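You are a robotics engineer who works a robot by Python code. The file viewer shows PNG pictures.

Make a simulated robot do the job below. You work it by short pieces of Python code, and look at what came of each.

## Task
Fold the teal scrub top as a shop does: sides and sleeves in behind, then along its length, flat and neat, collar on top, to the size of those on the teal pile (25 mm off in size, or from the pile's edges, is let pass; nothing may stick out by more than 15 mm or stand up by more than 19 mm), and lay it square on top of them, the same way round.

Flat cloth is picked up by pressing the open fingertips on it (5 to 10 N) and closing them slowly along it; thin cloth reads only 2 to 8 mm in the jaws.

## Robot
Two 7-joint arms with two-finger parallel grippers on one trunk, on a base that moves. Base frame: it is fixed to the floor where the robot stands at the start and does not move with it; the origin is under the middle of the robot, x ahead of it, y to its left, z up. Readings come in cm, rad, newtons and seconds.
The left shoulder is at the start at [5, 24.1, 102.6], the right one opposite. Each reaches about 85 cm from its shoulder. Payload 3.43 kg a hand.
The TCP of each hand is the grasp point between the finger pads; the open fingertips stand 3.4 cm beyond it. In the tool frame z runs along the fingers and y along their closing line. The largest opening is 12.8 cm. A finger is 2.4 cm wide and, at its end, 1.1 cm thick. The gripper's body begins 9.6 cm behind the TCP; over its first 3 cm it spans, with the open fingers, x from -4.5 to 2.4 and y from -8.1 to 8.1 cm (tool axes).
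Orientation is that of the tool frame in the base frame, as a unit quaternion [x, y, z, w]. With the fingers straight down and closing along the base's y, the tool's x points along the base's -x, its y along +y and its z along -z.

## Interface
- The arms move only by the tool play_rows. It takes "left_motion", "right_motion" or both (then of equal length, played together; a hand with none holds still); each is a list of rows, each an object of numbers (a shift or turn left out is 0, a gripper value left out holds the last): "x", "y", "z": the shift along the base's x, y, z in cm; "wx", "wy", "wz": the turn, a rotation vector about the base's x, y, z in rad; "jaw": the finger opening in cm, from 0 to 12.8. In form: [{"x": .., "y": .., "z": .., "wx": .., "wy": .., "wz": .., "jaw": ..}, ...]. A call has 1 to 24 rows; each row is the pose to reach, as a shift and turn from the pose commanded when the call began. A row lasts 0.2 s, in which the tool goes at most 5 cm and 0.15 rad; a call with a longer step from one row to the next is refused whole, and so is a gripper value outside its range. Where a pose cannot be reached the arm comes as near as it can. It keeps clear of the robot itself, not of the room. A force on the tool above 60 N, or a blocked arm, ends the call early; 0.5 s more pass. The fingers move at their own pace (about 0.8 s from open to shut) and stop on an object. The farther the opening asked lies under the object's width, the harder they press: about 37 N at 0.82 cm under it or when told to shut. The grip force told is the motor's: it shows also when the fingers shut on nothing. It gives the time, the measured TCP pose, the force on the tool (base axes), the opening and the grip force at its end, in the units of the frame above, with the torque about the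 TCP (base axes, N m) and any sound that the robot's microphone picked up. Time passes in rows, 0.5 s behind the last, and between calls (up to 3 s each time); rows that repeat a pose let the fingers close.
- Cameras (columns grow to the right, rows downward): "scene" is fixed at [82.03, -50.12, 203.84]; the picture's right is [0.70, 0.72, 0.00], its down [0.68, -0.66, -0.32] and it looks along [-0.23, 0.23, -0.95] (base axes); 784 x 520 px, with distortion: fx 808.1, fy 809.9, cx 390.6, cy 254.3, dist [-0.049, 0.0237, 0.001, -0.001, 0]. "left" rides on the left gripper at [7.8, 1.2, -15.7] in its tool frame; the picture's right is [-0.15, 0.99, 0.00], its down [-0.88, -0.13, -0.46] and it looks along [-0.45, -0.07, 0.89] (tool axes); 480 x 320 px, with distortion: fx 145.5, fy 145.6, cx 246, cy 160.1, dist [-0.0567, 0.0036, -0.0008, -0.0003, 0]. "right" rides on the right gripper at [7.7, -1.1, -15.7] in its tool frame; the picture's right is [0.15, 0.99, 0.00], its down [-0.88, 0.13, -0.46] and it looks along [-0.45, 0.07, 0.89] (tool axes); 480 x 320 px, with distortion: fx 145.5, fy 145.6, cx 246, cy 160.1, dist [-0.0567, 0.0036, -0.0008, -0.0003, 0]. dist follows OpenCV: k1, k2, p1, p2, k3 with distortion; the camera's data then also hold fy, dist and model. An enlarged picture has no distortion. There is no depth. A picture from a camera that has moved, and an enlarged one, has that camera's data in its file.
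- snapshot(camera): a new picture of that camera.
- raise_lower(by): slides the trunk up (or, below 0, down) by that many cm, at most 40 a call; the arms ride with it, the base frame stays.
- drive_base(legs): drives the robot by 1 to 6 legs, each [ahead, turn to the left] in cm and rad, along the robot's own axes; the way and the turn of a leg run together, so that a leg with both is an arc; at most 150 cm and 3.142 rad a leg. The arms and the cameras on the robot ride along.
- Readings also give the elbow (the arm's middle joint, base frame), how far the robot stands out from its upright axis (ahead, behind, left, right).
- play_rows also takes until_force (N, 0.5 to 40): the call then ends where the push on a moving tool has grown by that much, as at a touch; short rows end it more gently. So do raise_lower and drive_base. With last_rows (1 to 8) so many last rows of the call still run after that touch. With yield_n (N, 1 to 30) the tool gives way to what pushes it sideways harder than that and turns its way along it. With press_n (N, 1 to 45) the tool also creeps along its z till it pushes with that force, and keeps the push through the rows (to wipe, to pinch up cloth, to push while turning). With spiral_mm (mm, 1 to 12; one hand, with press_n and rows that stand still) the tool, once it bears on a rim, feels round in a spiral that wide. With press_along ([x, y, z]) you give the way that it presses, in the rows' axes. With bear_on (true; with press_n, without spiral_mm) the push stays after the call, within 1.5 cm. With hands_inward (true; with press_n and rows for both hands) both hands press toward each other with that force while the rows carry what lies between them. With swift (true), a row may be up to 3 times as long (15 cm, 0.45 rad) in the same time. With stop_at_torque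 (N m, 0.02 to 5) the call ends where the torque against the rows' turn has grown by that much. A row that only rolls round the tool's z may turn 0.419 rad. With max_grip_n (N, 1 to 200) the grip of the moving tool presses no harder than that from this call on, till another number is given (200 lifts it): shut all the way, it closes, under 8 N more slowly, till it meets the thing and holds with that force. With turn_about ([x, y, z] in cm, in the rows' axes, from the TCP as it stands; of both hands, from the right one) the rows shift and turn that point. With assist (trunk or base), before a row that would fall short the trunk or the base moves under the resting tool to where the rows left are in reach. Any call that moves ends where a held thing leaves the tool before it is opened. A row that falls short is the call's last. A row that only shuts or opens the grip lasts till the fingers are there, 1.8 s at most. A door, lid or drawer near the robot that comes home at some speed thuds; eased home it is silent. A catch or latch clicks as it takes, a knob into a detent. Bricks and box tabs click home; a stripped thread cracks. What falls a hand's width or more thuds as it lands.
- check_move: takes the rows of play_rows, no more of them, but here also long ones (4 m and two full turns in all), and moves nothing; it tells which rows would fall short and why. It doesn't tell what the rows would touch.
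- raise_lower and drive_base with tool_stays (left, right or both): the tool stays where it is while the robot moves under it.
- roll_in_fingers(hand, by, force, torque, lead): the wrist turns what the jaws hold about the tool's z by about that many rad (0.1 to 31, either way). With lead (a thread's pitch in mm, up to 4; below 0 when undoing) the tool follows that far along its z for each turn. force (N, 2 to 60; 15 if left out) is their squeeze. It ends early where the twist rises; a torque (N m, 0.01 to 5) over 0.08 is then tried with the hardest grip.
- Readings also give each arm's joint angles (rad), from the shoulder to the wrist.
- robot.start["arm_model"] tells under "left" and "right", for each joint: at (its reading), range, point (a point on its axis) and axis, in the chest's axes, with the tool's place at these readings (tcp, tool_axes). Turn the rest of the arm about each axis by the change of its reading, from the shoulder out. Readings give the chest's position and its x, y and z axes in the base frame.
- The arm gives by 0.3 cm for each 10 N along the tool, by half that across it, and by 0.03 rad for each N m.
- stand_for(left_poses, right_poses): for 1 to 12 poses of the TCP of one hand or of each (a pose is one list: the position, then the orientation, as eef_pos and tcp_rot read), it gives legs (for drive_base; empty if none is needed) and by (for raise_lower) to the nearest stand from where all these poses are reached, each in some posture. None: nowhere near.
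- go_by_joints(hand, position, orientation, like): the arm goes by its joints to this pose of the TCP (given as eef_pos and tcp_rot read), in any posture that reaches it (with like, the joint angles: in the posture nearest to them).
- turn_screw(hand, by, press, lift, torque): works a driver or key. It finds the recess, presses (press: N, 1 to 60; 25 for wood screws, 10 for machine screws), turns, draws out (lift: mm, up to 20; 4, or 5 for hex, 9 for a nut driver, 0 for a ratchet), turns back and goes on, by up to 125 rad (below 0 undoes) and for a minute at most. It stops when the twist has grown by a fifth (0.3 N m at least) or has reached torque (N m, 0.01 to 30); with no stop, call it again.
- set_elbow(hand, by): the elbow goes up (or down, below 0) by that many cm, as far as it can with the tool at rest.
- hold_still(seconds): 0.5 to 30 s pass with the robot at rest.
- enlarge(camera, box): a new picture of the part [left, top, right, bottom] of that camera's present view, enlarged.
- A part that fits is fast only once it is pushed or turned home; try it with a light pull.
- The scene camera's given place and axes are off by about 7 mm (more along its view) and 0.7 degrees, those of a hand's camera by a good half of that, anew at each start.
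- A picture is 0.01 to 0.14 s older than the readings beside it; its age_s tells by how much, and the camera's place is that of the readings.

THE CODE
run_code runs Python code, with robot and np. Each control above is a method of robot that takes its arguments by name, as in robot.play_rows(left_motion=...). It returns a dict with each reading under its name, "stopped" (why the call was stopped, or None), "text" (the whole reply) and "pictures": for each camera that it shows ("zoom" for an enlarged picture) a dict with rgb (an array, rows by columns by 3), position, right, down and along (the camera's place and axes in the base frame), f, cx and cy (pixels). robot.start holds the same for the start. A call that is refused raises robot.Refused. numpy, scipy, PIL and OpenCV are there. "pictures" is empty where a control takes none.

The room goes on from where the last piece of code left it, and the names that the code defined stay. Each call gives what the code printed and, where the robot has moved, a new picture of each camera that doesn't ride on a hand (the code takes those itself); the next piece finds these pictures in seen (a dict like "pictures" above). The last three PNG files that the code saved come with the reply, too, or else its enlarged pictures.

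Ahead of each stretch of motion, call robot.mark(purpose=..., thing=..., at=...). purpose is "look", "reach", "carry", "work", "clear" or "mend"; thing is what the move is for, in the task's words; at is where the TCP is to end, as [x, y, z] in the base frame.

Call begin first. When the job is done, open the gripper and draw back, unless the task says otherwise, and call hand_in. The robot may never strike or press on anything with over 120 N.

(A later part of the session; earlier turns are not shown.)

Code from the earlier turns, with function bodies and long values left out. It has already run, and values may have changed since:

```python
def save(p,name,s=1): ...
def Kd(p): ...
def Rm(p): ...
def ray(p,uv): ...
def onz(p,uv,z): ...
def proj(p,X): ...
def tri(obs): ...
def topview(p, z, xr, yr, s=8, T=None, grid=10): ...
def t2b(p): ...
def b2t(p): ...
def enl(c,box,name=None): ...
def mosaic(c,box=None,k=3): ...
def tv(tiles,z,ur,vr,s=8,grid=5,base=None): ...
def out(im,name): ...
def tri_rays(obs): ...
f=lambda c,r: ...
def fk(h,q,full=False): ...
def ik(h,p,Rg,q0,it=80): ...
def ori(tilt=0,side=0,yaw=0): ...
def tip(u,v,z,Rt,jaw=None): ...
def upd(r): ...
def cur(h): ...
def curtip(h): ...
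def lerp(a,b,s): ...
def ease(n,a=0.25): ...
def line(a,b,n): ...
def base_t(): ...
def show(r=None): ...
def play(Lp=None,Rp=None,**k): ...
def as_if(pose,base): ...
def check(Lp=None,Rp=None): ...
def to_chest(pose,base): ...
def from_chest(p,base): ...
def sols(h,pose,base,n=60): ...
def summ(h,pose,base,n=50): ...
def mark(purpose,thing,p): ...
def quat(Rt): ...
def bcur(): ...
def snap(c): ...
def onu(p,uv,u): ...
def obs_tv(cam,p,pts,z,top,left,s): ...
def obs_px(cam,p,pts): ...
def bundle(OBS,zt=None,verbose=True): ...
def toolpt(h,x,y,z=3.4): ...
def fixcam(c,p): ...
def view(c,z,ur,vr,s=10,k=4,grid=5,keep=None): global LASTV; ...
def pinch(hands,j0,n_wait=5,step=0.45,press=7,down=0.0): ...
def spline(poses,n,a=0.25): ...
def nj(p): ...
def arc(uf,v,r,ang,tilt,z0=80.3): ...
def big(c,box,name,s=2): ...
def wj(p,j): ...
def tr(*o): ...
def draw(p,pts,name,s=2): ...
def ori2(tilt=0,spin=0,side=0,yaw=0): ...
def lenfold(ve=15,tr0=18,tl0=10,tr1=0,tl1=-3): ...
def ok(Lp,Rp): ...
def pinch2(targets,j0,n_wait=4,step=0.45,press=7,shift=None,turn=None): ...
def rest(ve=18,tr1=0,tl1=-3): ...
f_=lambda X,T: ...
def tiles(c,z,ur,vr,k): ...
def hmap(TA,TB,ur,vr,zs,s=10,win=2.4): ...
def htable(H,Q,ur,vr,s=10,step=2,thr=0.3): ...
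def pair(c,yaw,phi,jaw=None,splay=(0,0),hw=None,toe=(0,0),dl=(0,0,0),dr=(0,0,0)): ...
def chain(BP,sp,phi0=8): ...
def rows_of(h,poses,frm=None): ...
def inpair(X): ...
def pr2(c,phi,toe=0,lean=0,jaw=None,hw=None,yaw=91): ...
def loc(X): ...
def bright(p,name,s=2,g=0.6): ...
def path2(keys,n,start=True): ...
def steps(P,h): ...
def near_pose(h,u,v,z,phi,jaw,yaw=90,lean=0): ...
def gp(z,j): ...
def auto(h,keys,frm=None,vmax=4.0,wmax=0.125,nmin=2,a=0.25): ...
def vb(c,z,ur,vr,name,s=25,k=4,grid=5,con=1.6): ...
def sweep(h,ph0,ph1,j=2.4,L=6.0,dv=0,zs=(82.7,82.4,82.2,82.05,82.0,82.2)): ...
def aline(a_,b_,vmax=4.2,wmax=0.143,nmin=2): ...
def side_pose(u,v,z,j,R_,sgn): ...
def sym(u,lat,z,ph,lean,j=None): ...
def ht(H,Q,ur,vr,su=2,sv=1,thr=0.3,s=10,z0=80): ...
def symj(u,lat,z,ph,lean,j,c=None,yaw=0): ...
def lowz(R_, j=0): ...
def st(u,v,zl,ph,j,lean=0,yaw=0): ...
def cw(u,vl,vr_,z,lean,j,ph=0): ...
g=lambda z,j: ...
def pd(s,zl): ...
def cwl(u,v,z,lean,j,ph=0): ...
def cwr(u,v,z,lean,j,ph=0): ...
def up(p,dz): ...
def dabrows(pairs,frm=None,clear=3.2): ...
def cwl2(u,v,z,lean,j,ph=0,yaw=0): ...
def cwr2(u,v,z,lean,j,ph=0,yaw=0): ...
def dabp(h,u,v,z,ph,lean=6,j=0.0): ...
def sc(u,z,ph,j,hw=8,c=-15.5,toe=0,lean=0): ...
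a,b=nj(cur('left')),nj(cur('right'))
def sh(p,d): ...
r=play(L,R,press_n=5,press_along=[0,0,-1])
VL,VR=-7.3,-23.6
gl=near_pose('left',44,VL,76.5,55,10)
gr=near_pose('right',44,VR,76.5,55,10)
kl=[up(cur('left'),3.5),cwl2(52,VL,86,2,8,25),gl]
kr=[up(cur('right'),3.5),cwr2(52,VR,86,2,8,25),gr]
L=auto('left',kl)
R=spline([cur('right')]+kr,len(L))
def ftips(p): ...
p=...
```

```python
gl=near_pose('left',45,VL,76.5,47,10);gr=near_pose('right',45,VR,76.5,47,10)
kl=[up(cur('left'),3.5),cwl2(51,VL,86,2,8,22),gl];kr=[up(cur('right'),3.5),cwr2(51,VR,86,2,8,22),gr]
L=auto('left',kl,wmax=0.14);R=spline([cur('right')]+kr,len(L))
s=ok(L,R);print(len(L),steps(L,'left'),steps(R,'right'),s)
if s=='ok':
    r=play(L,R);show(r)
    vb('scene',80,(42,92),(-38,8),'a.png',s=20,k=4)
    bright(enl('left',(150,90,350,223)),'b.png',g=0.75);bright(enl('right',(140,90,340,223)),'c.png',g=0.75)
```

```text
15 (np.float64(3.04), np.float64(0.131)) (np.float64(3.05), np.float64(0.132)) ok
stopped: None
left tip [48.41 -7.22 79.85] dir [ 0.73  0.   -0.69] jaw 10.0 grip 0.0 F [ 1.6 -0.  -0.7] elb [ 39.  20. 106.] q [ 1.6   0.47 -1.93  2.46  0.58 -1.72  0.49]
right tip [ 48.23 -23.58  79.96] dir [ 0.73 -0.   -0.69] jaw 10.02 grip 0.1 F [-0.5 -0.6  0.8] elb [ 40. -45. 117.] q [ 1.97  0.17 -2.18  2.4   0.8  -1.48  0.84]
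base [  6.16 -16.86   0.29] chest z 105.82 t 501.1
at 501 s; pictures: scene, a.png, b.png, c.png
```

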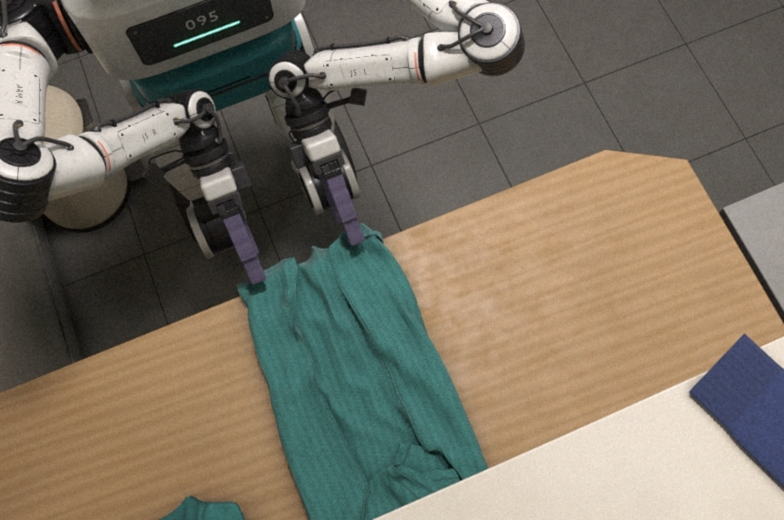

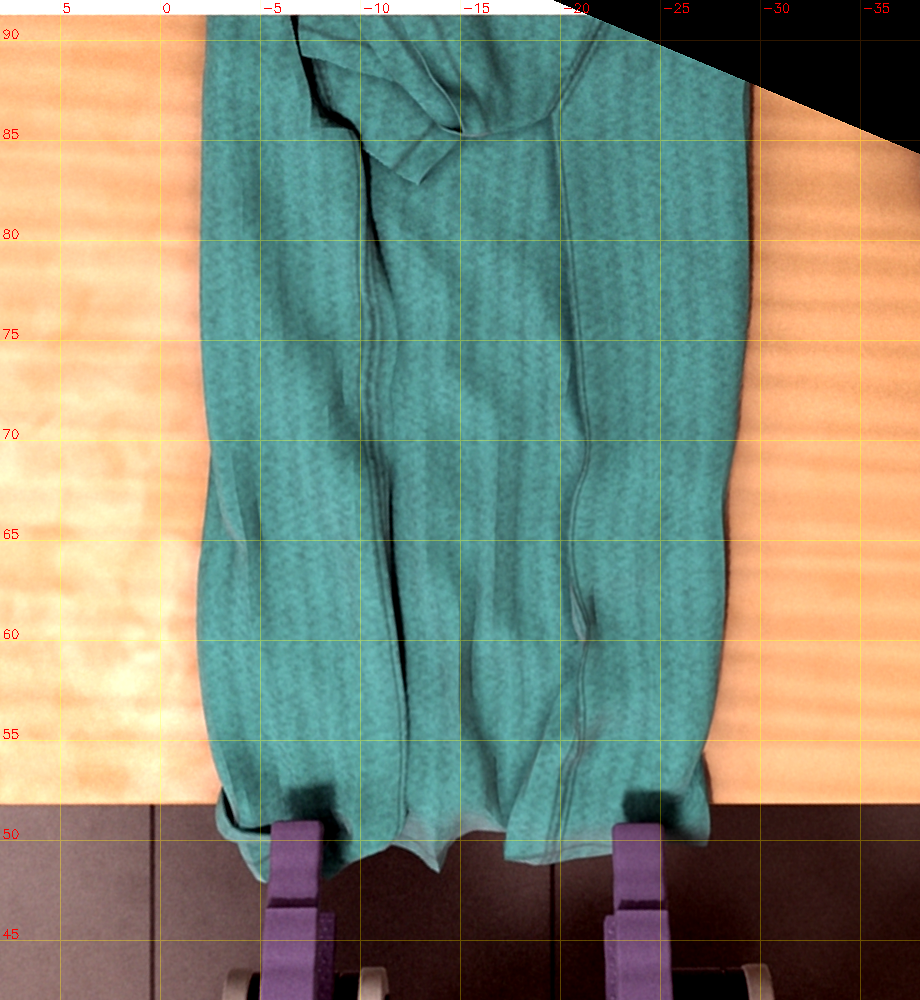

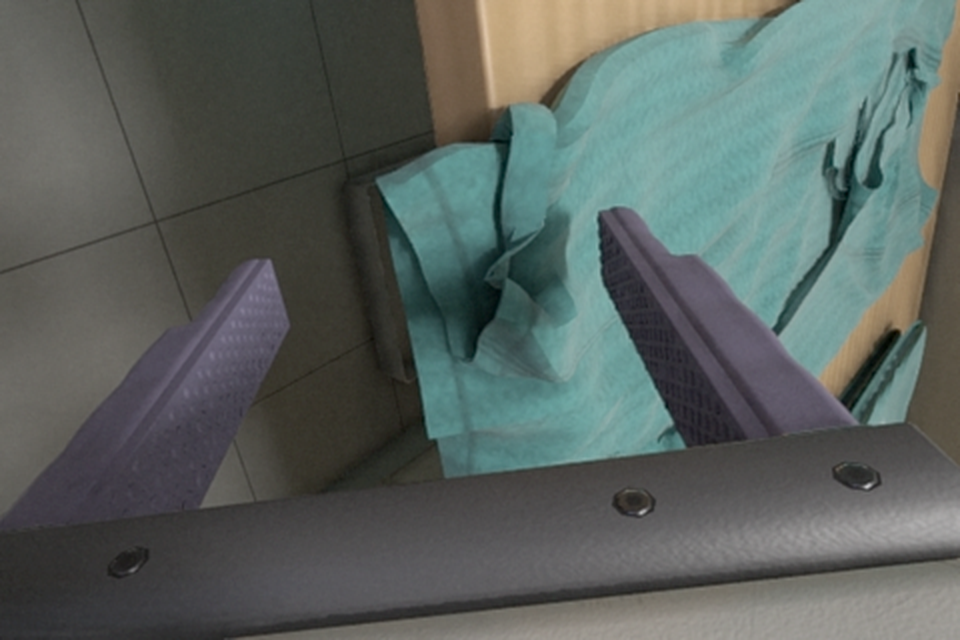

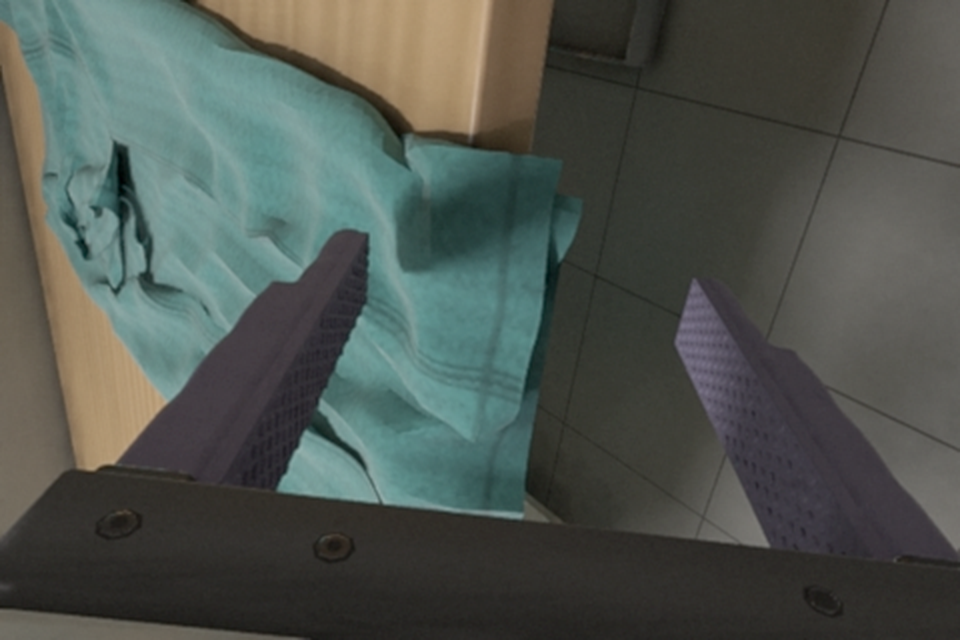

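```python
pl=fixcam('left',enl('left',(150,90,350,223)));pr=fixcam('right',enl('right',(140,90,340,223)))
def rayt(p,uv):
    d=b2t(ray(p,np.array([uv],float)/2)[0]);o=b2t(p['position']);return o,d
for nm,p,pts in (('L',pl,[(377,180),(400,290),(428,435),(493,280),(475,358),(487,50),(425,50)]),('R',pr,[(582,200),(560,160),(548,290),(523,510),(520,410),(485,60),(545,60)])):
    for uv in pts:
        o,d=rayt(p,uv);print(nm,uv,[tuple((o+d*(z-o[2])/d[2])[:2].round(1))+(z,) for z in (80,78.5,77,76)])
```

```text
L (377, 180) [(np.float64(46.5), np.float64(-3.9), 80), (np.float64(47.7), np.float64(-4.3), 78.5), (np.float64(48.9), np.float64(-4.7), 77), (np.float64(49.6), np.float64(-5.0), 76)]
L (400, 290) [(np.float64(46.5), np.float64(-7.2), 80), (np.float64(47.7), np.float64(-8.0), 78.5), (np.float64(48.9), np.float64(-8.7), 77), (np.float64(49.7), np.float64(-9.2), 76)]
L (428, 435) [(np.float64(46.5), np.float64(-12.5), 80), (np.float64(47.7), np.float64(-13.8), 78.5), (np.float64(48.9), np.float64(-15.1), 77), (np.float64(49.7), np.float64(-15.9), 76)]
L (493, 280) [(np.float64(50.6), np.float64(-8.5), 80), (np.float64(52.2), np.float64(-9.4), 78.5), (np.float64(53.8), np.float64(-10.3), 77), (np.float64(54.9), np.float64(-10.9), 76)]
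L (475, 358) [(np.float64(49.2), np.float64(-10.9), 80), (np.float64(50.7), np.float64(-12.0), 78.5), (np.float64(52.1), np.float64(-13.1), 77), (np.float64(53.1), np.float64(-13.9), 76)]
L (487, 50) [(np.float64(51.6), np.float64(-1.3), 80), (np.float64(53.3), np.float64(-1.4), 78.5), (np.float64(55.0), np.float64(-1.6), 77), (np.float64(56.2), np.float64(-1.7), 76)]
L (425, 50) [(np.float64(49.0), np.float64(-0.9), 80), (np.float64(50.5), np.float64(-1.0), 78.5), (np.float64(51.9), np.float64(-1.1), 77), (np.float64(52.9), np.float64(-1.2), 76)]
R (582, 200) [(np.float64(46.8), np.float64(-26.8), 80), (np.float64(48.0), np.float64(-26.3), 78.5), (np.float64(49.2), np.float64(-25.8), 77), (np.float64(49.9), np.float64(-25.5), 76)]
R (560, 160) [(np.float64(47.9), np.float64(-27.6), 80), (np.float64(49.1), np.float64(-27.2), 78.5), (np.float64(50.4), np.float64(-26.8), 77), (np.float64(51.3), np.float64(-26.6), 76)]
R (548, 290) [(np.float64(47.4), np.float64(-23.7), 80), (np.float64(48.7), np.float64(-22.9), 78.5), (np.float64(49.9), np.float64(-22.1), 77), (np.float64(50.7), np.float64(-21.6), 76)]
R (523, 510) [(np.float64(46.7), np.float64(-15.4), 80), (np.float64(47.9), np.float64(-13.7), 78.5), (np.float64(49.1), np.float64(-12.1), 77), (np.float64(49.8), np.float64(-11.0), 76)]
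R (520, 410) [(np.float64(47.7), np.float64(-19.1), 80), (np.float64(49.0), np.float64(-17.9), 78.5), (np.float64(50.2), np.float64(-16.6), 77), (np.float64(51.1), np.float64(-15.7), 76)]
R (485, 60) [(np.float64(51.5), np.float64(-29.8), 80), (np.float64(53.2), np.float64(-29.6), 78.5), (np.float64(54.9), np.float64(-29.4), 77), (np.float64(56.0), np.float64(-29.2), 76)]
R (545, 60) [(np.float64(49.0), np.float64(-30.1), 80), (np.float64(50.5), np.float64(-30.0), 78.5), (np.float64(51.9), np.float64(-29.8), 77), (np.float64(52.8), np.float64(-29.7), 76)]
at 501 s; pictures: 1754_zoom.png, 1755_zoom.png
```

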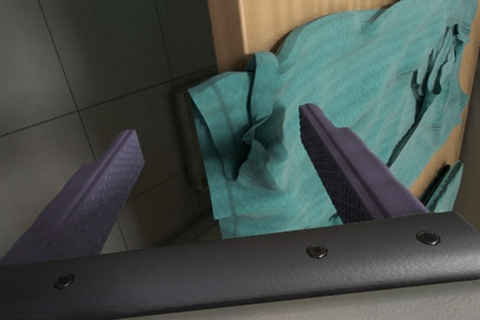

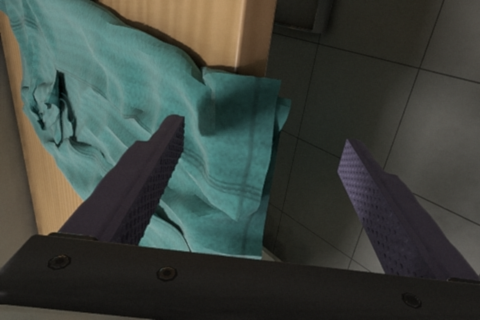

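```python
pts=[(45.8,75.6,48,10.4),(47.3,74.7,50,11),(49.2,74.3,52,11),(50.8,74.3,54,11),(51.5,74.7,55,11),(51.4,75.3,55,11),(50.65,75.85,55,10.6),(49.97,76.7,55,10),(49.55,77.7,55,9.2),(49.4,78.8,55,8.4),(49.55,79.8,55,7.6),(50.1,80.3,55,7),(50.7,80.3,55,6.5),(51.1,80.1,55,6.2)]
L=[near_pose('left',u,VL,z,ph,j) for u,z,ph,j in pts];R=[near_pose('right',u,VR,z,ph,j) for u,z,ph,j in pts]
s=ok(L,R);print(len(L),steps(L,'left'),steps(R,'right'),s)
if s=='ok':
    r=play(L,R);show(r)
    vb('scene',81,(42,72),(-34,4),'a.png',s=24,k=4)
    bright(enl('left',(170,100,330,207)),'b.png',g=0.75);bright(enl('right',(160,100,320,207)),'c.png',g=0.75)
```

```text
14 (np.float64(1.72), np.float64(0.035)) (np.float64(1.72), np.float64(0.035)) ok
stopped: None
left tip [52.78 -7.29 82.67] dir [ 0.82 -0.   -0.57] jaw 6.22 grip 0.0 F [ 1.6 -0.8 -0.4] elb [ 39.  20. 107.] q [ 1.63  0.48 -1.96  2.41  0.46 -1.7   0.44]
right tip [ 52.89 -23.65  82.64] dir [ 0.82  0.   -0.57] jaw 6.22 grip 0.1 F [-1.6 -0.9  1.4] elb [ 40. -45. 117.] q [ 1.99  0.18 -2.23  2.35  0.67 -1.5   0.82]
base [  6.16 -16.86   0.29] chest z 105.92 t 504.4
at 504 s; pictures: scene, a.png, b.png, c.png
```

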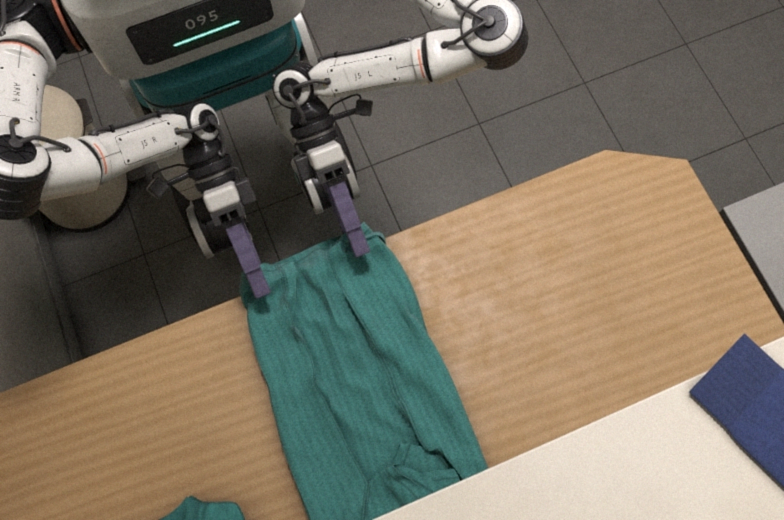

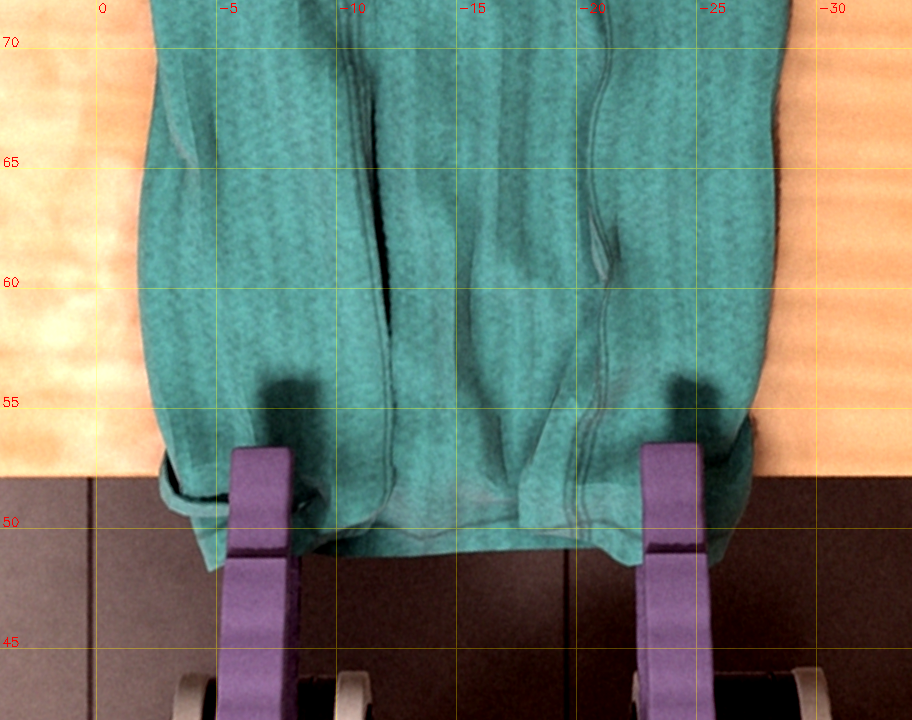

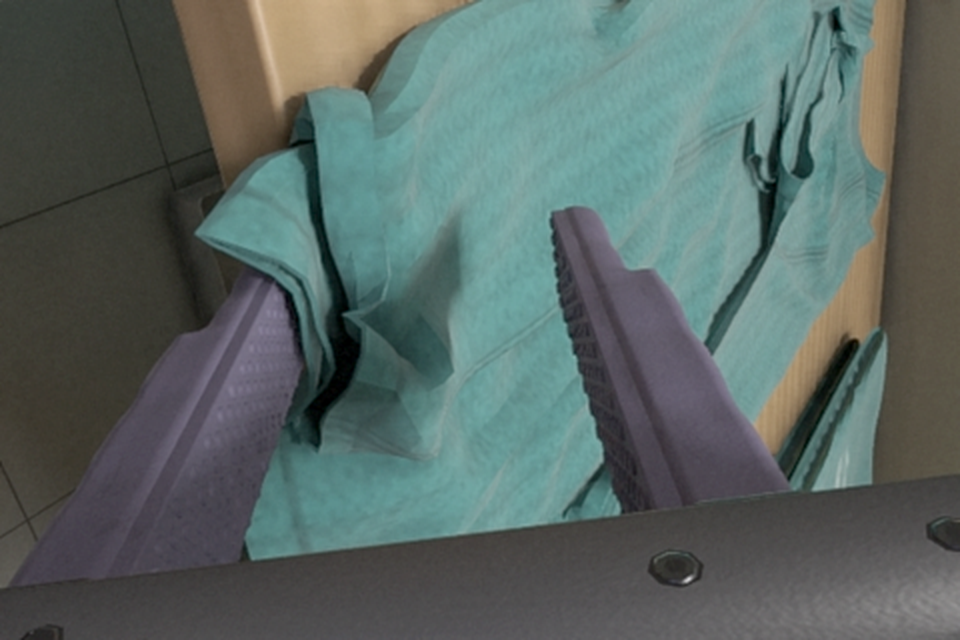

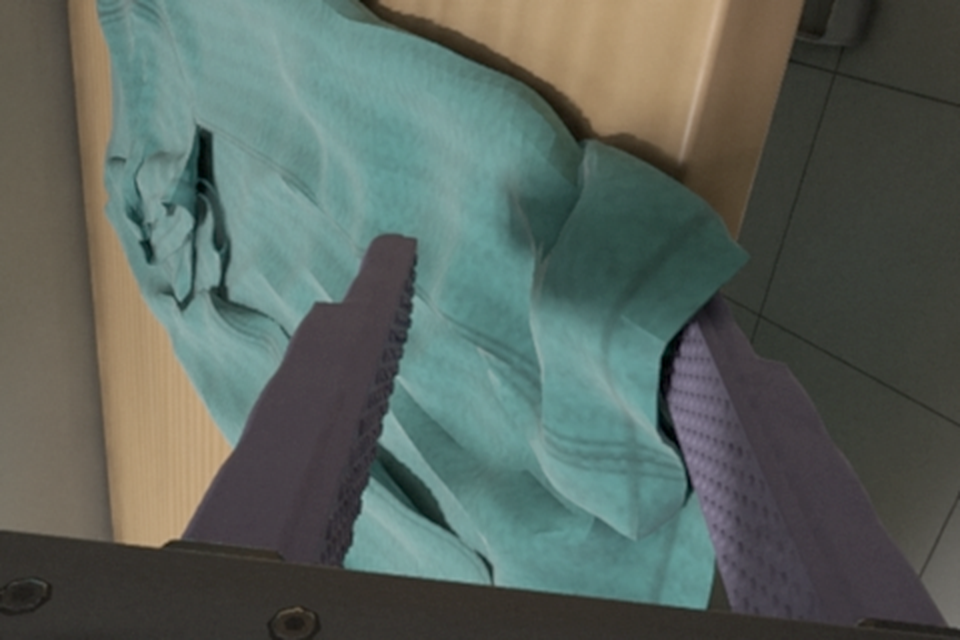

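```python
js=[5.5,4.8,4.1,3.4,2.7,2.0,1.3,0.6,0,0,0,0]
L=[];R=[];pj=6.2
for i,j in enumerate(js):
    ph=max(45,55-2.0*(i+1));g=max(pj,0.9);pj=j
    L.append(wj(near_pose('left',51.1,VL,80.3,ph,g),j));R.append(wj(near_pose('right',51.1,VR,80.3,ph,g),j))
print(ok(L,R))
r=play(L,R);show(r)
vb('scene',81,(42,72),(-34,4),'a.png',s=24,k=4)
bright(enl('left',(190,100,310,200)),'b.png',g=0.75);bright(enl('right',(180,100,300,200)),'c.png',g=0.75)
```

```text
ok
stopped: None
left tip [51.66 -7.34 81.04] dir [ 0.72 -0.   -0.69] jaw 0.43 grip 37.8 F [3.8 0.4 6.2] elb [ 39.  21. 107.] q [ 1.63  0.52 -1.88  2.38  0.64 -1.61  0.37]
right tip [ 51.44 -23.58  80.68] dir [ 0.71 -0.   -0.71] jaw 0.66 grip 5.8 F [ 1.2 -1.7  3.5] elb [ 39. -46. 118.] q [ 2.    0.23 -2.18  2.32  0.83 -1.36  0.72]
base [  6.16 -16.86   0.29] chest z 105.97 t 507.1
at 507 s; pictures: scene, a.png, b.png, c.png
```

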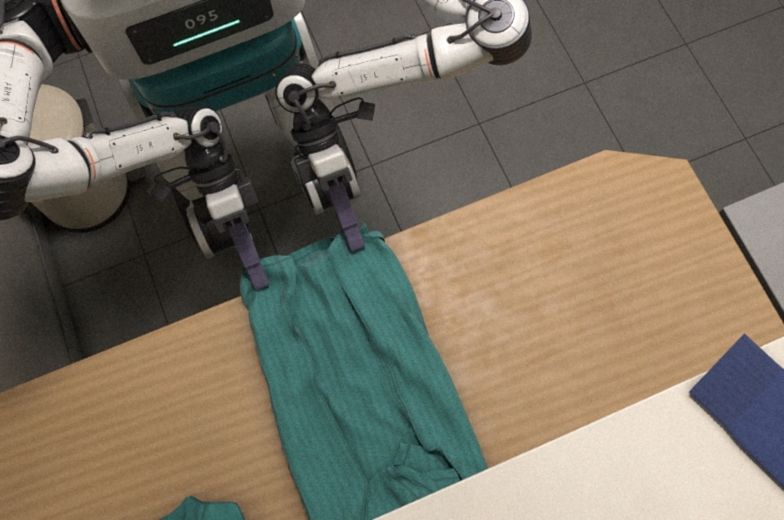

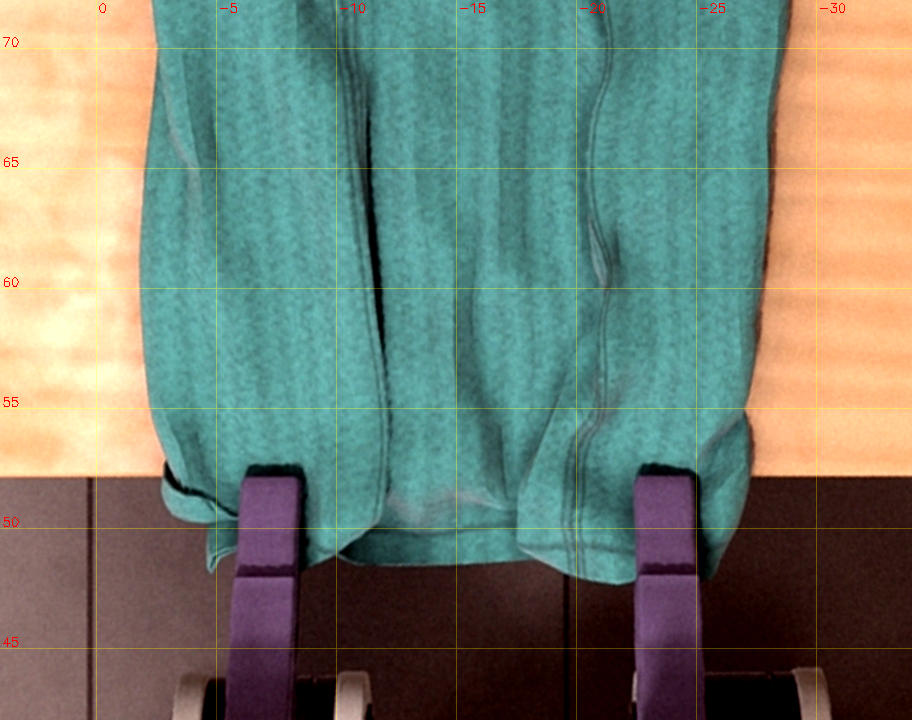

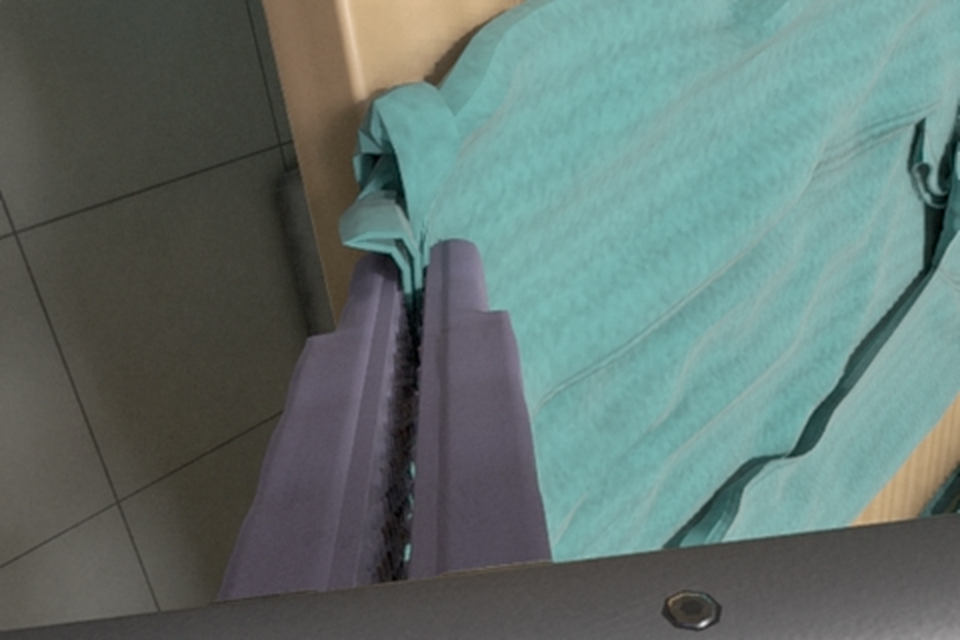

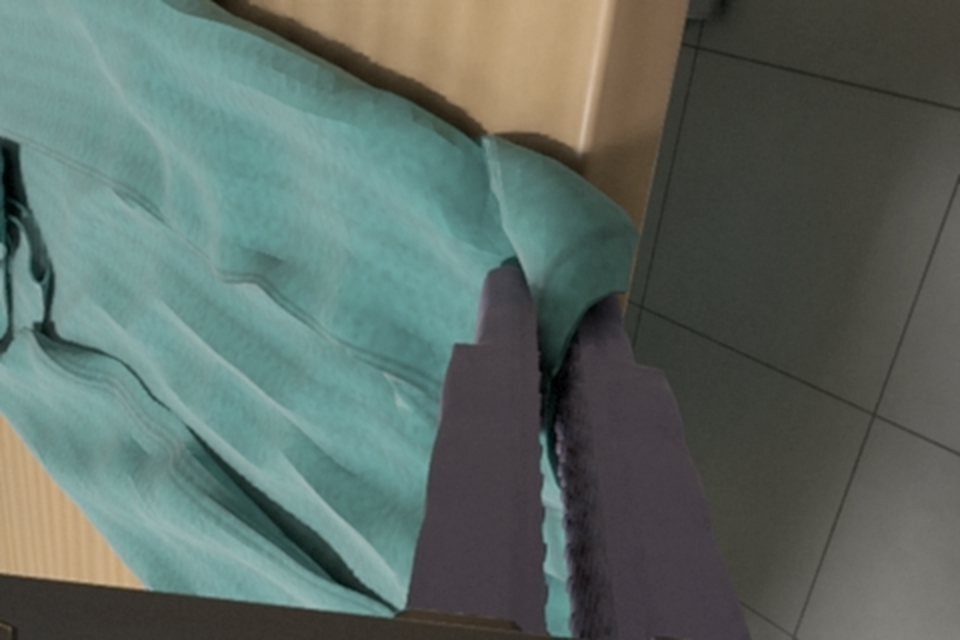

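```python
print(r['text'][:700])
mark('work','hem of the teal scrub top',(48,-7.3,86))
a,b=wj(cur('left'),0),wj(cur('right'),0)
L=line(a,pr2((50.0,-15.45,83.5),43,0,0,0,8.15,90)[0],5);R=line(b,pr2((50.0,-15.45,83.5),43,0,0,0,8.15,90)[1],5)
L=[sh(a,(-0.1,0,0.25)),sh(a,(-0.1,0,0.3))]+L[1:];R=[sh(b,(-0.1,0,0.25)),sh(b,(-0.1,0,0.3))]+R[1:]
r=play(L,R);show(r)
vb('scene',81,(42,92),(-38,8),'a.png',s=20,k=4)
bright(enl('left',(190,100,310,200)),'b.png',g=0.75);bright(enl('right',(180,100,300,200)),'c.png',g=0.75)
```

```text
clock: 507.1
left_eef_pos: [43.23, -24.64, 83.4]
left_tcp_rot: [0.759, 0.52, 0.221, 0.323]
left_force: [3.7, -1.0, 6.2]
left_mean force: [3.7, -0.98, 6.13]
left_moment: [0.1, 0.25, -0.08]
left_grip_width: 0.43
left_finger_force: 37.8
left_joint angles: [1.632, 0.52, -1.885, 2.377, 0.639, -1.613, 0.37]
left_elbow: [43.8, 5.7, 107.0]
right_eef_pos: [37.19, -39.71, 83.08]
right_tcp_rot: [-0.519, 0.764, -0.317, 0.217]
right_force: [0.5, -2.0, 3.5]
right_mean force: [0.47, -1.99, 3.47]
right_moment: [0.29, -0.03, 0.24]
right_grip_width: 0.66
right_finger_force: 5.8
right_joint angles: [2.005, 0.232, -2.185, 2.318, 0.834, -1.36, 0.719]
right_elbow: [20.0, -57.5, 117.8]
left joints allow a turn abo
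stopped: None
left tip [49.88 -7.29 83.14] dir [ 0.67  0.   -0.74] jaw 0.42 grip 37.2 F [ 1.9 -0.4 -1.2] elb [ 39.  21. 109.] q [ 1.7   0.53 -1.8   2.41  0.82 -1.62  0.35]
right tip [ 50.04 -23.55  83.39] dir [ 0.68  0.   -0.73] jaw 0.61 grip 4.2 F [ 0.2 -1.3  0.9] elb [ 38. -48. 120.] q [ 2.08  0.28 -2.1   2.36  0.97 -1.34  0.64]
base [  6.16 -16.86   0.29] chest z 105.93 t 508.8
at 509 s; pictures: scene, a.png, b.png, c.png
```

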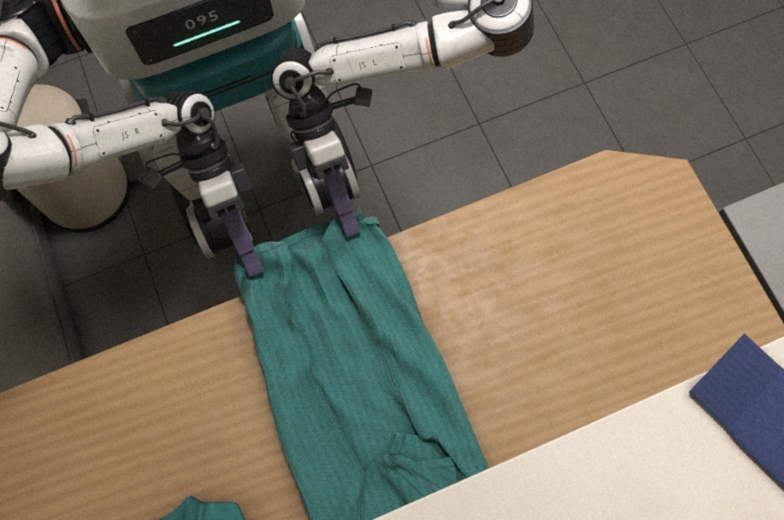

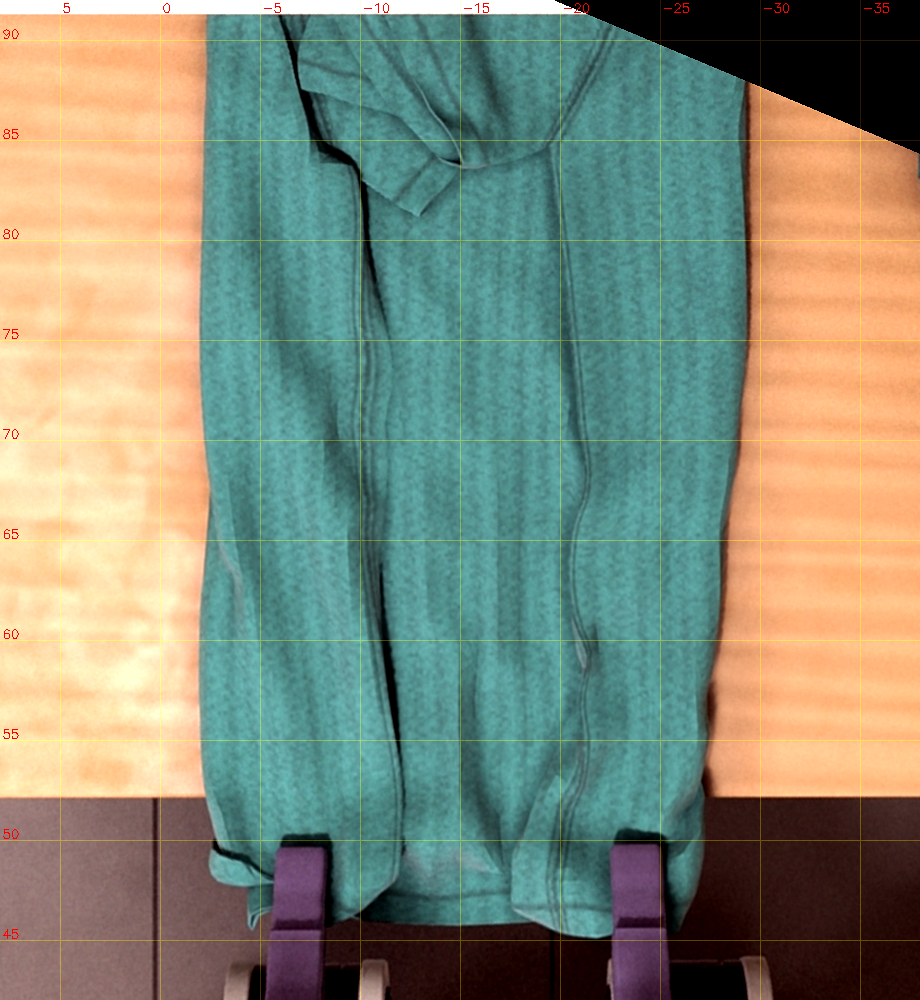

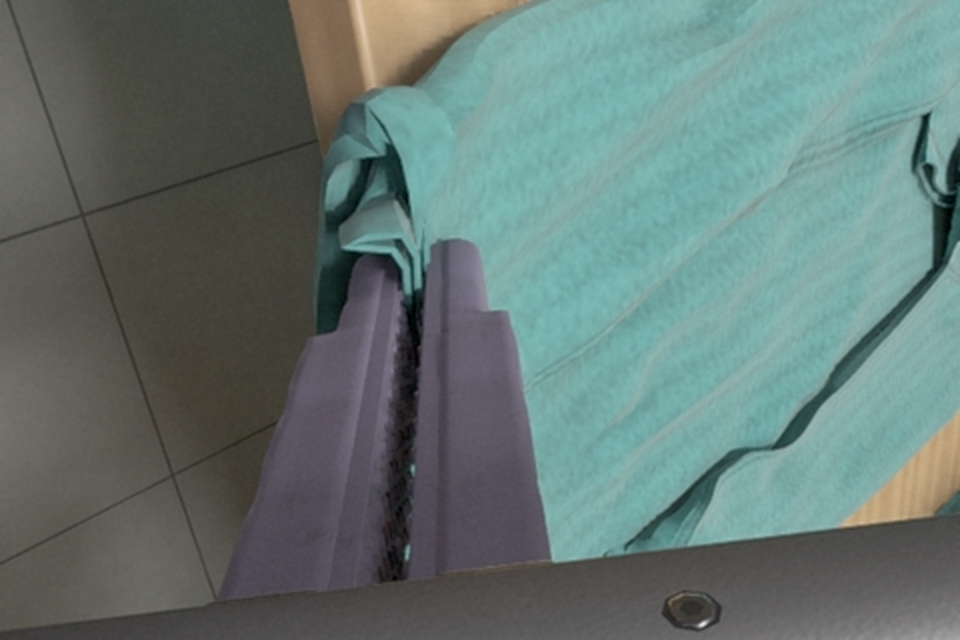

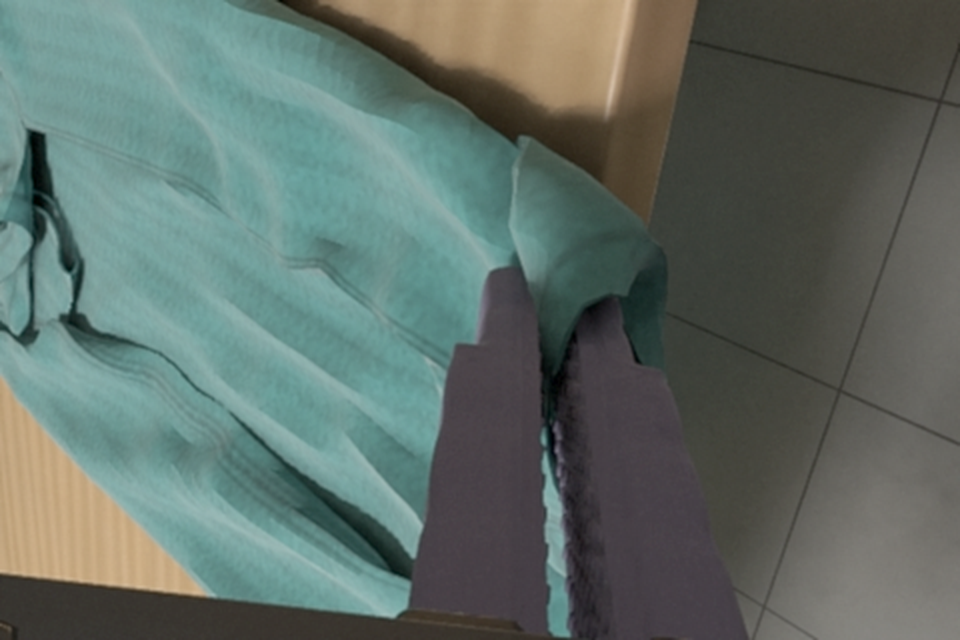

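```python
r=upd(robot.play_rows(right_motion=[dict(jaw=0)]*3,max_grip_n=35));show(r)
```

```text
stopped: None
left tip [49.88 -7.28 83.1 ] dir [ 0.67  0.   -0.74] jaw 0.42 grip 37.2 F [ 1.8 -0.5 -1.1] elb [ 39.  21. 109.] q [ 1.7   0.53 -1.81  2.41  0.82 -1.62  0.35]
right tip [ 50.04 -23.58  83.39] dir [ 0.68  0.   -0.73] jaw 0.61 grip 3.3 F [ 0.3 -1.6  1. ] elb [ 38. -48. 120.] q [ 2.08  0.28 -2.1   2.36  0.97 -1.34  0.64]
base [  6.16 -16.86   0.29] chest z 105.93 t 509.8
at 510 s; pictures: scene
```

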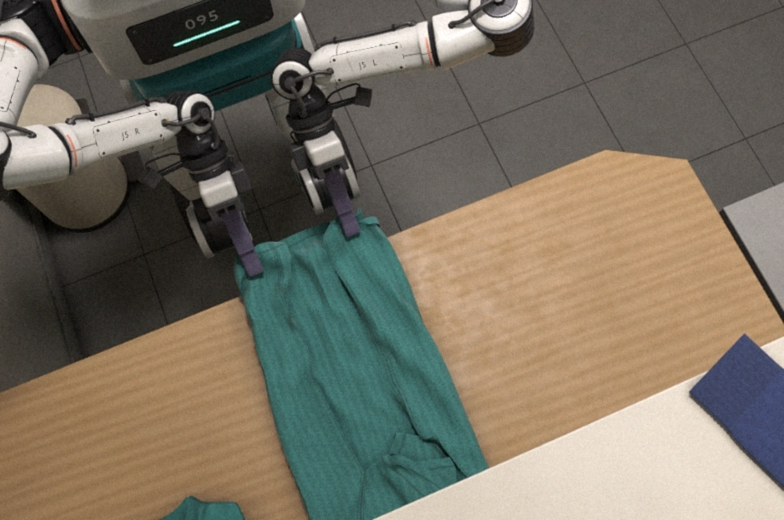

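```python
r=upd(robot.play_rows(right_motion=[dict(jaw=0.95),dict(jaw=0),dict(jaw=0),dict(jaw=0)],max_grip_n=200));show(r)
bright(enl('right',(180,100,300,200)),'c.png',g=0.75)
```

```text
stopped: None
left tip [49.88 -7.28 83.11] dir [ 0.67  0.   -0.74] jaw 0.42 grip 36.9 F [ 1.8 -0.5 -1.1] elb [ 39.  21. 109.] q [ 1.7   0.53 -1.81  2.41  0.82 -1.62  0.35]
right tip [ 50.05 -23.59  83.4 ] dir [ 0.68  0.   -0.73] jaw 0.43 grip 36.4 F [ 0.3 -0.3  0.3] elb [ 38. -48. 120.] q [ 2.08  0.28 -2.1   2.36  0.98 -1.34  0.64]
base [  6.16 -16.86   0.29] chest z 105.93 t 511.2
at 511 s; pictures: scene, c.png
```

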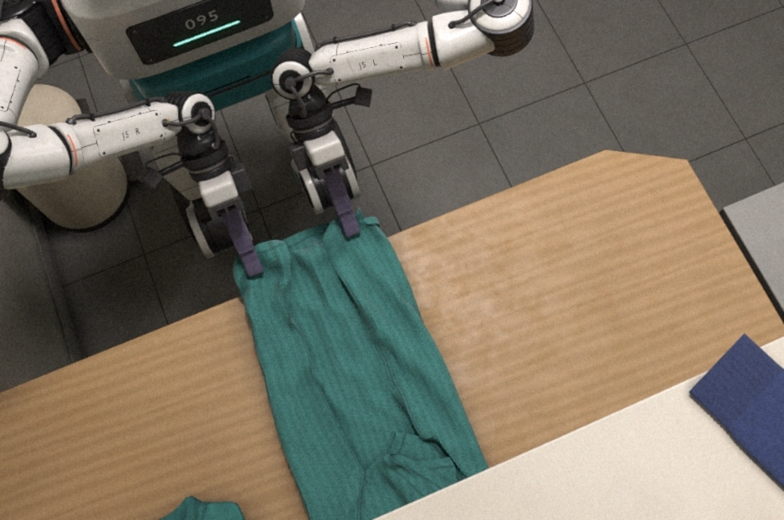

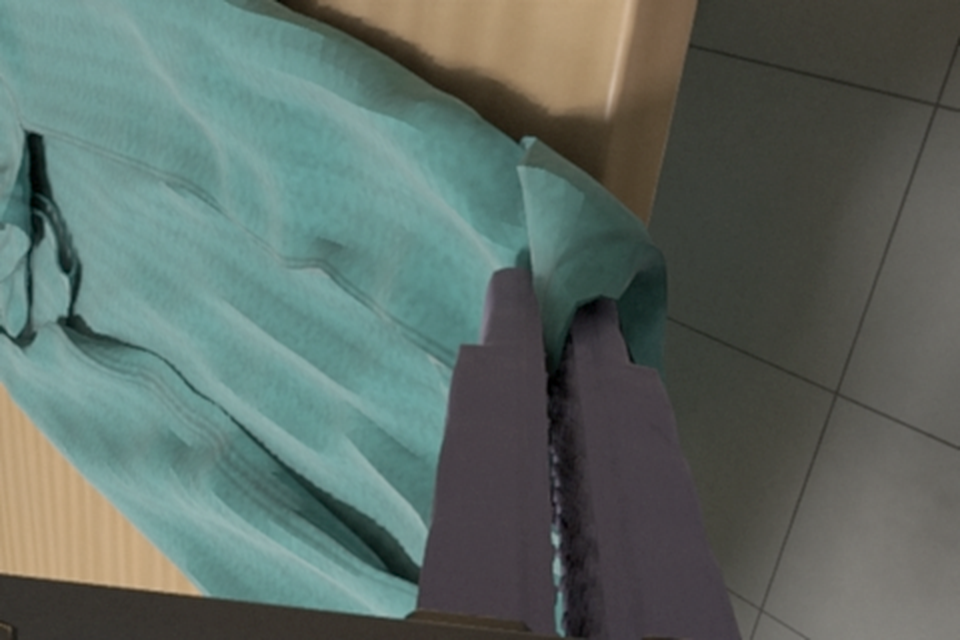

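```python
def hp(u,z,ph,j=None,du=0,c=-15.45,hw=8.15):
    return pair((u,c,z),90,ph,j,hw=hw,dl=(du/2,0,0),dr=(-du/2,0,0))
mark('work','hem of the teal scrub top',(37.5,-7.3,109))
L,R=path2([hp(44.5,89,33,du=0.3),hp(40,98,22,du=0.6),hp(38.5,106,18,du=0.8)],18)
s=ok(L,R);print(len(L),steps(L,'left'),steps(R,'right'),s)
if s=='ok':
    r=play(L,R);show(r)
    vb('scene',80.7,(42,92),(-38,8),'a.png',s=20,k=4)
    bright(snap('left'),'b.png',g=0.8);bright(snap('right'),'c.png',g=0.8)
```

```text
18 (np.float64(2.35), np.float64(0.049)) (np.float64(2.38), np.float64(0.049)) ok
stopped: None
left tip [ 38.86  -7.3  106.  ] dir [ 0.31 -0.   -0.95] jaw 0.4 grip 36.9 F [ 1.   0.2 -2.9] elb [ 31.  22. 124.] q [ 2.3   0.55 -1.35  2.04  2.09 -1.78  0.  ]
right tip [ 38.1  -23.61 105.97] dir [ 0.32  0.   -0.95] jaw 0.42 grip 36.9 F [ 0.1 -0.3 -0.8] elb [ 29. -53. 128.] q [ 2.46  0.48 -1.51  2.01  2.17 -1.64  0.  ]
base [  6.16 -16.86   0.29] chest z 105.92 t 515.2
at 516 s; pictures: scene, a.png, b.png, c.png
```

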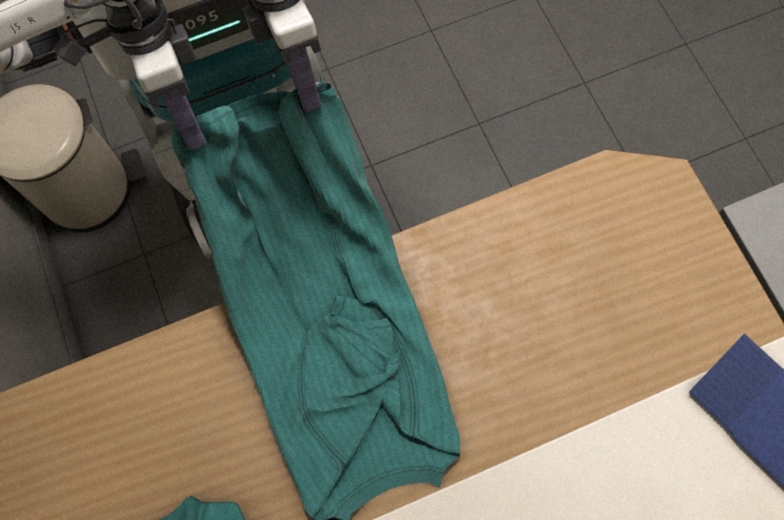

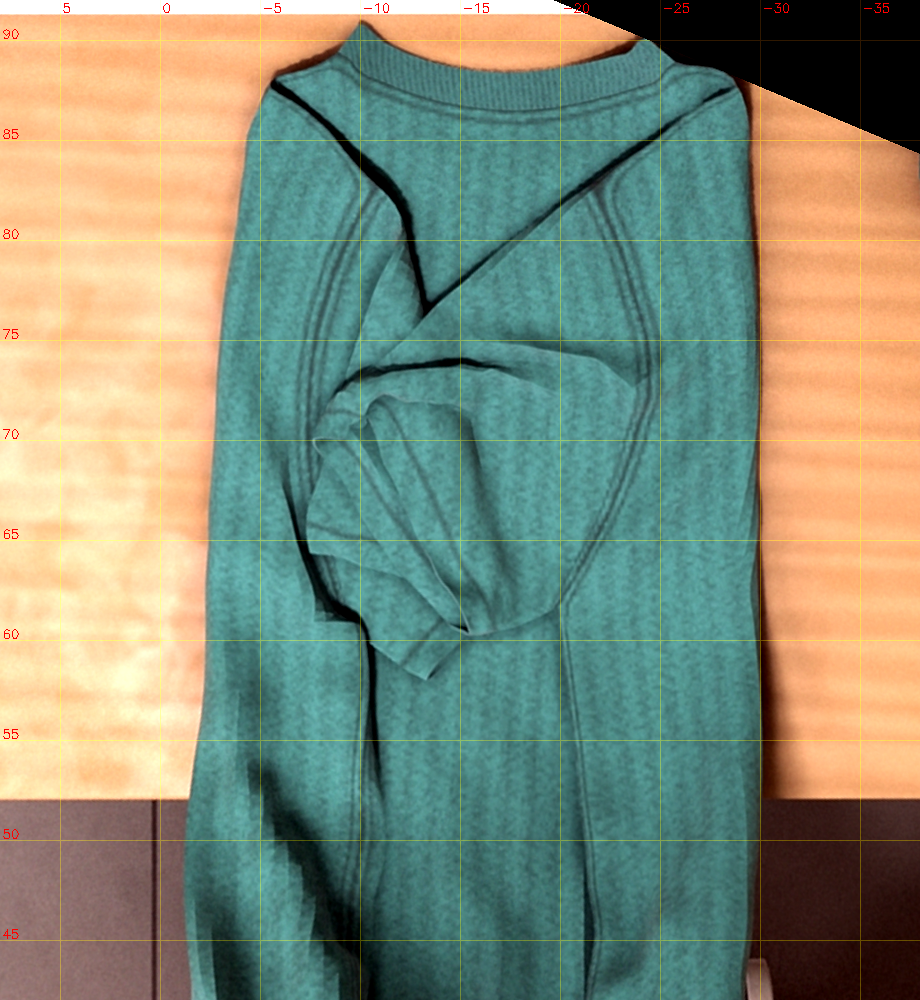

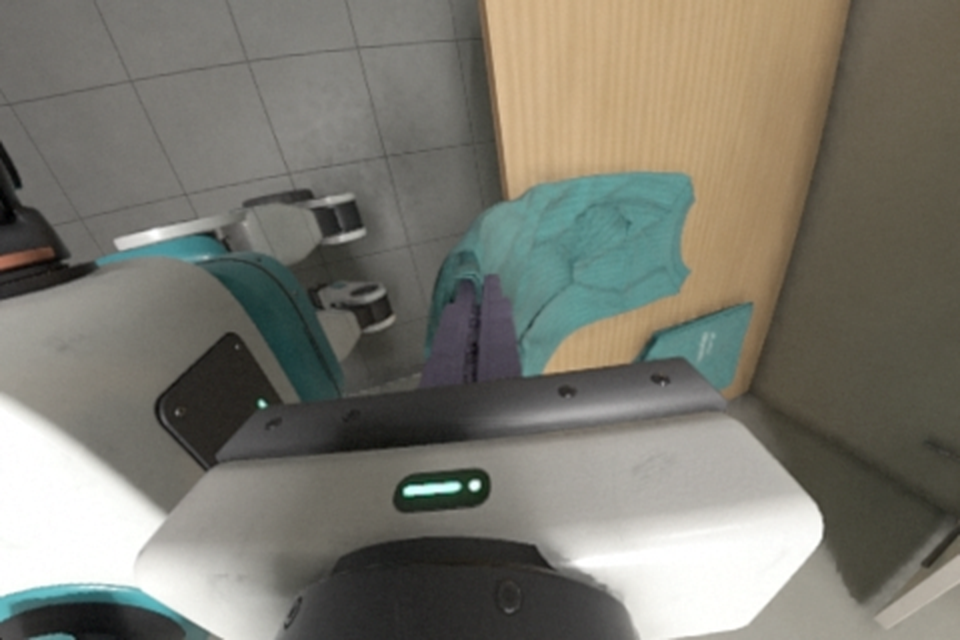

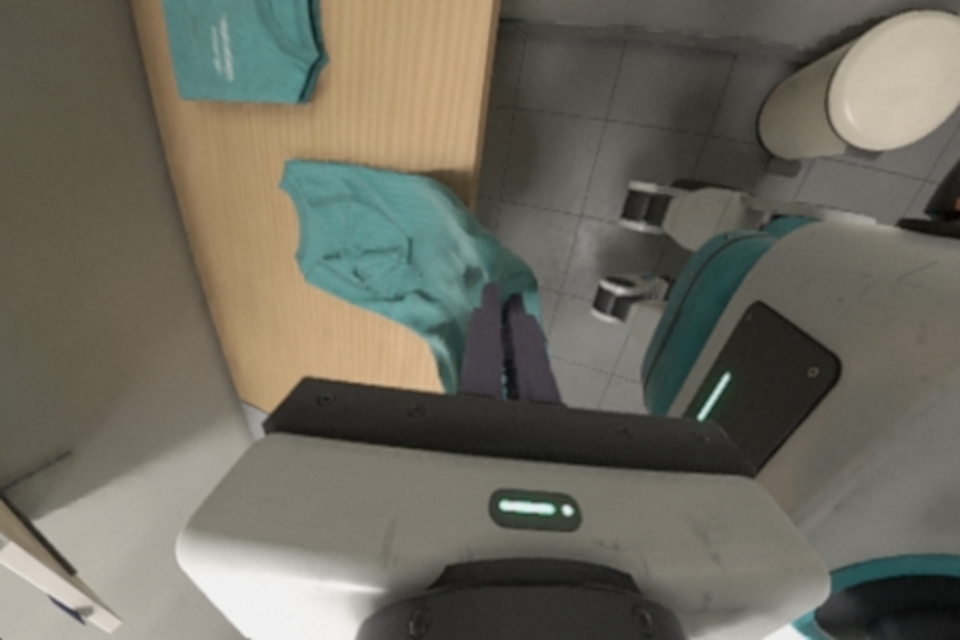

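```python
L,R=path2([hp(35.3,112.2,5,du=0.6)],8)
s=ok(L,R);print(len(L),steps(L,'left'),steps(R,'right'),s)
if s=='ok':
    r=play(L,R);show(r)
    vb('scene',80.5,(42,92),(-38,8),'a.png',s=20,k=4)
    bright(enl('left',(170,60,400,213)),'b.png',g=0.8);bright(enl('right',(100,60,330,213)),'c.png',g=0.8)
```

```text
8 (np.float64(1.14), np.float64(0.037)) (np.float64(1.13), np.float64(0.039)) ok
stopped: None
left tip [ 35.54  -7.3  112.23] dir [ 0.08 -0.   -1.  ] jaw 0.4 grip 37.2 F [ 1.2  0.2 -1.3] elb [ 30.  20. 127.] q [ 2.39  0.48 -1.36  1.73  2.35 -1.94 -0.1 ]
right tip [ 35.   -23.62 112.24] dir [ 0.08  0.   -1.  ] jaw 0.42 grip 36.8 F [-1.3  0.3 -0.5] elb [ 29. -52. 129.] q [ 2.48  0.42 -1.47  1.7   2.41 -1.86 -0.11]
base [  6.16 -16.86   0.29] chest z 105.84 t 517.4
at 518 s; pictures: scene, a.png, b.png, c.png
```

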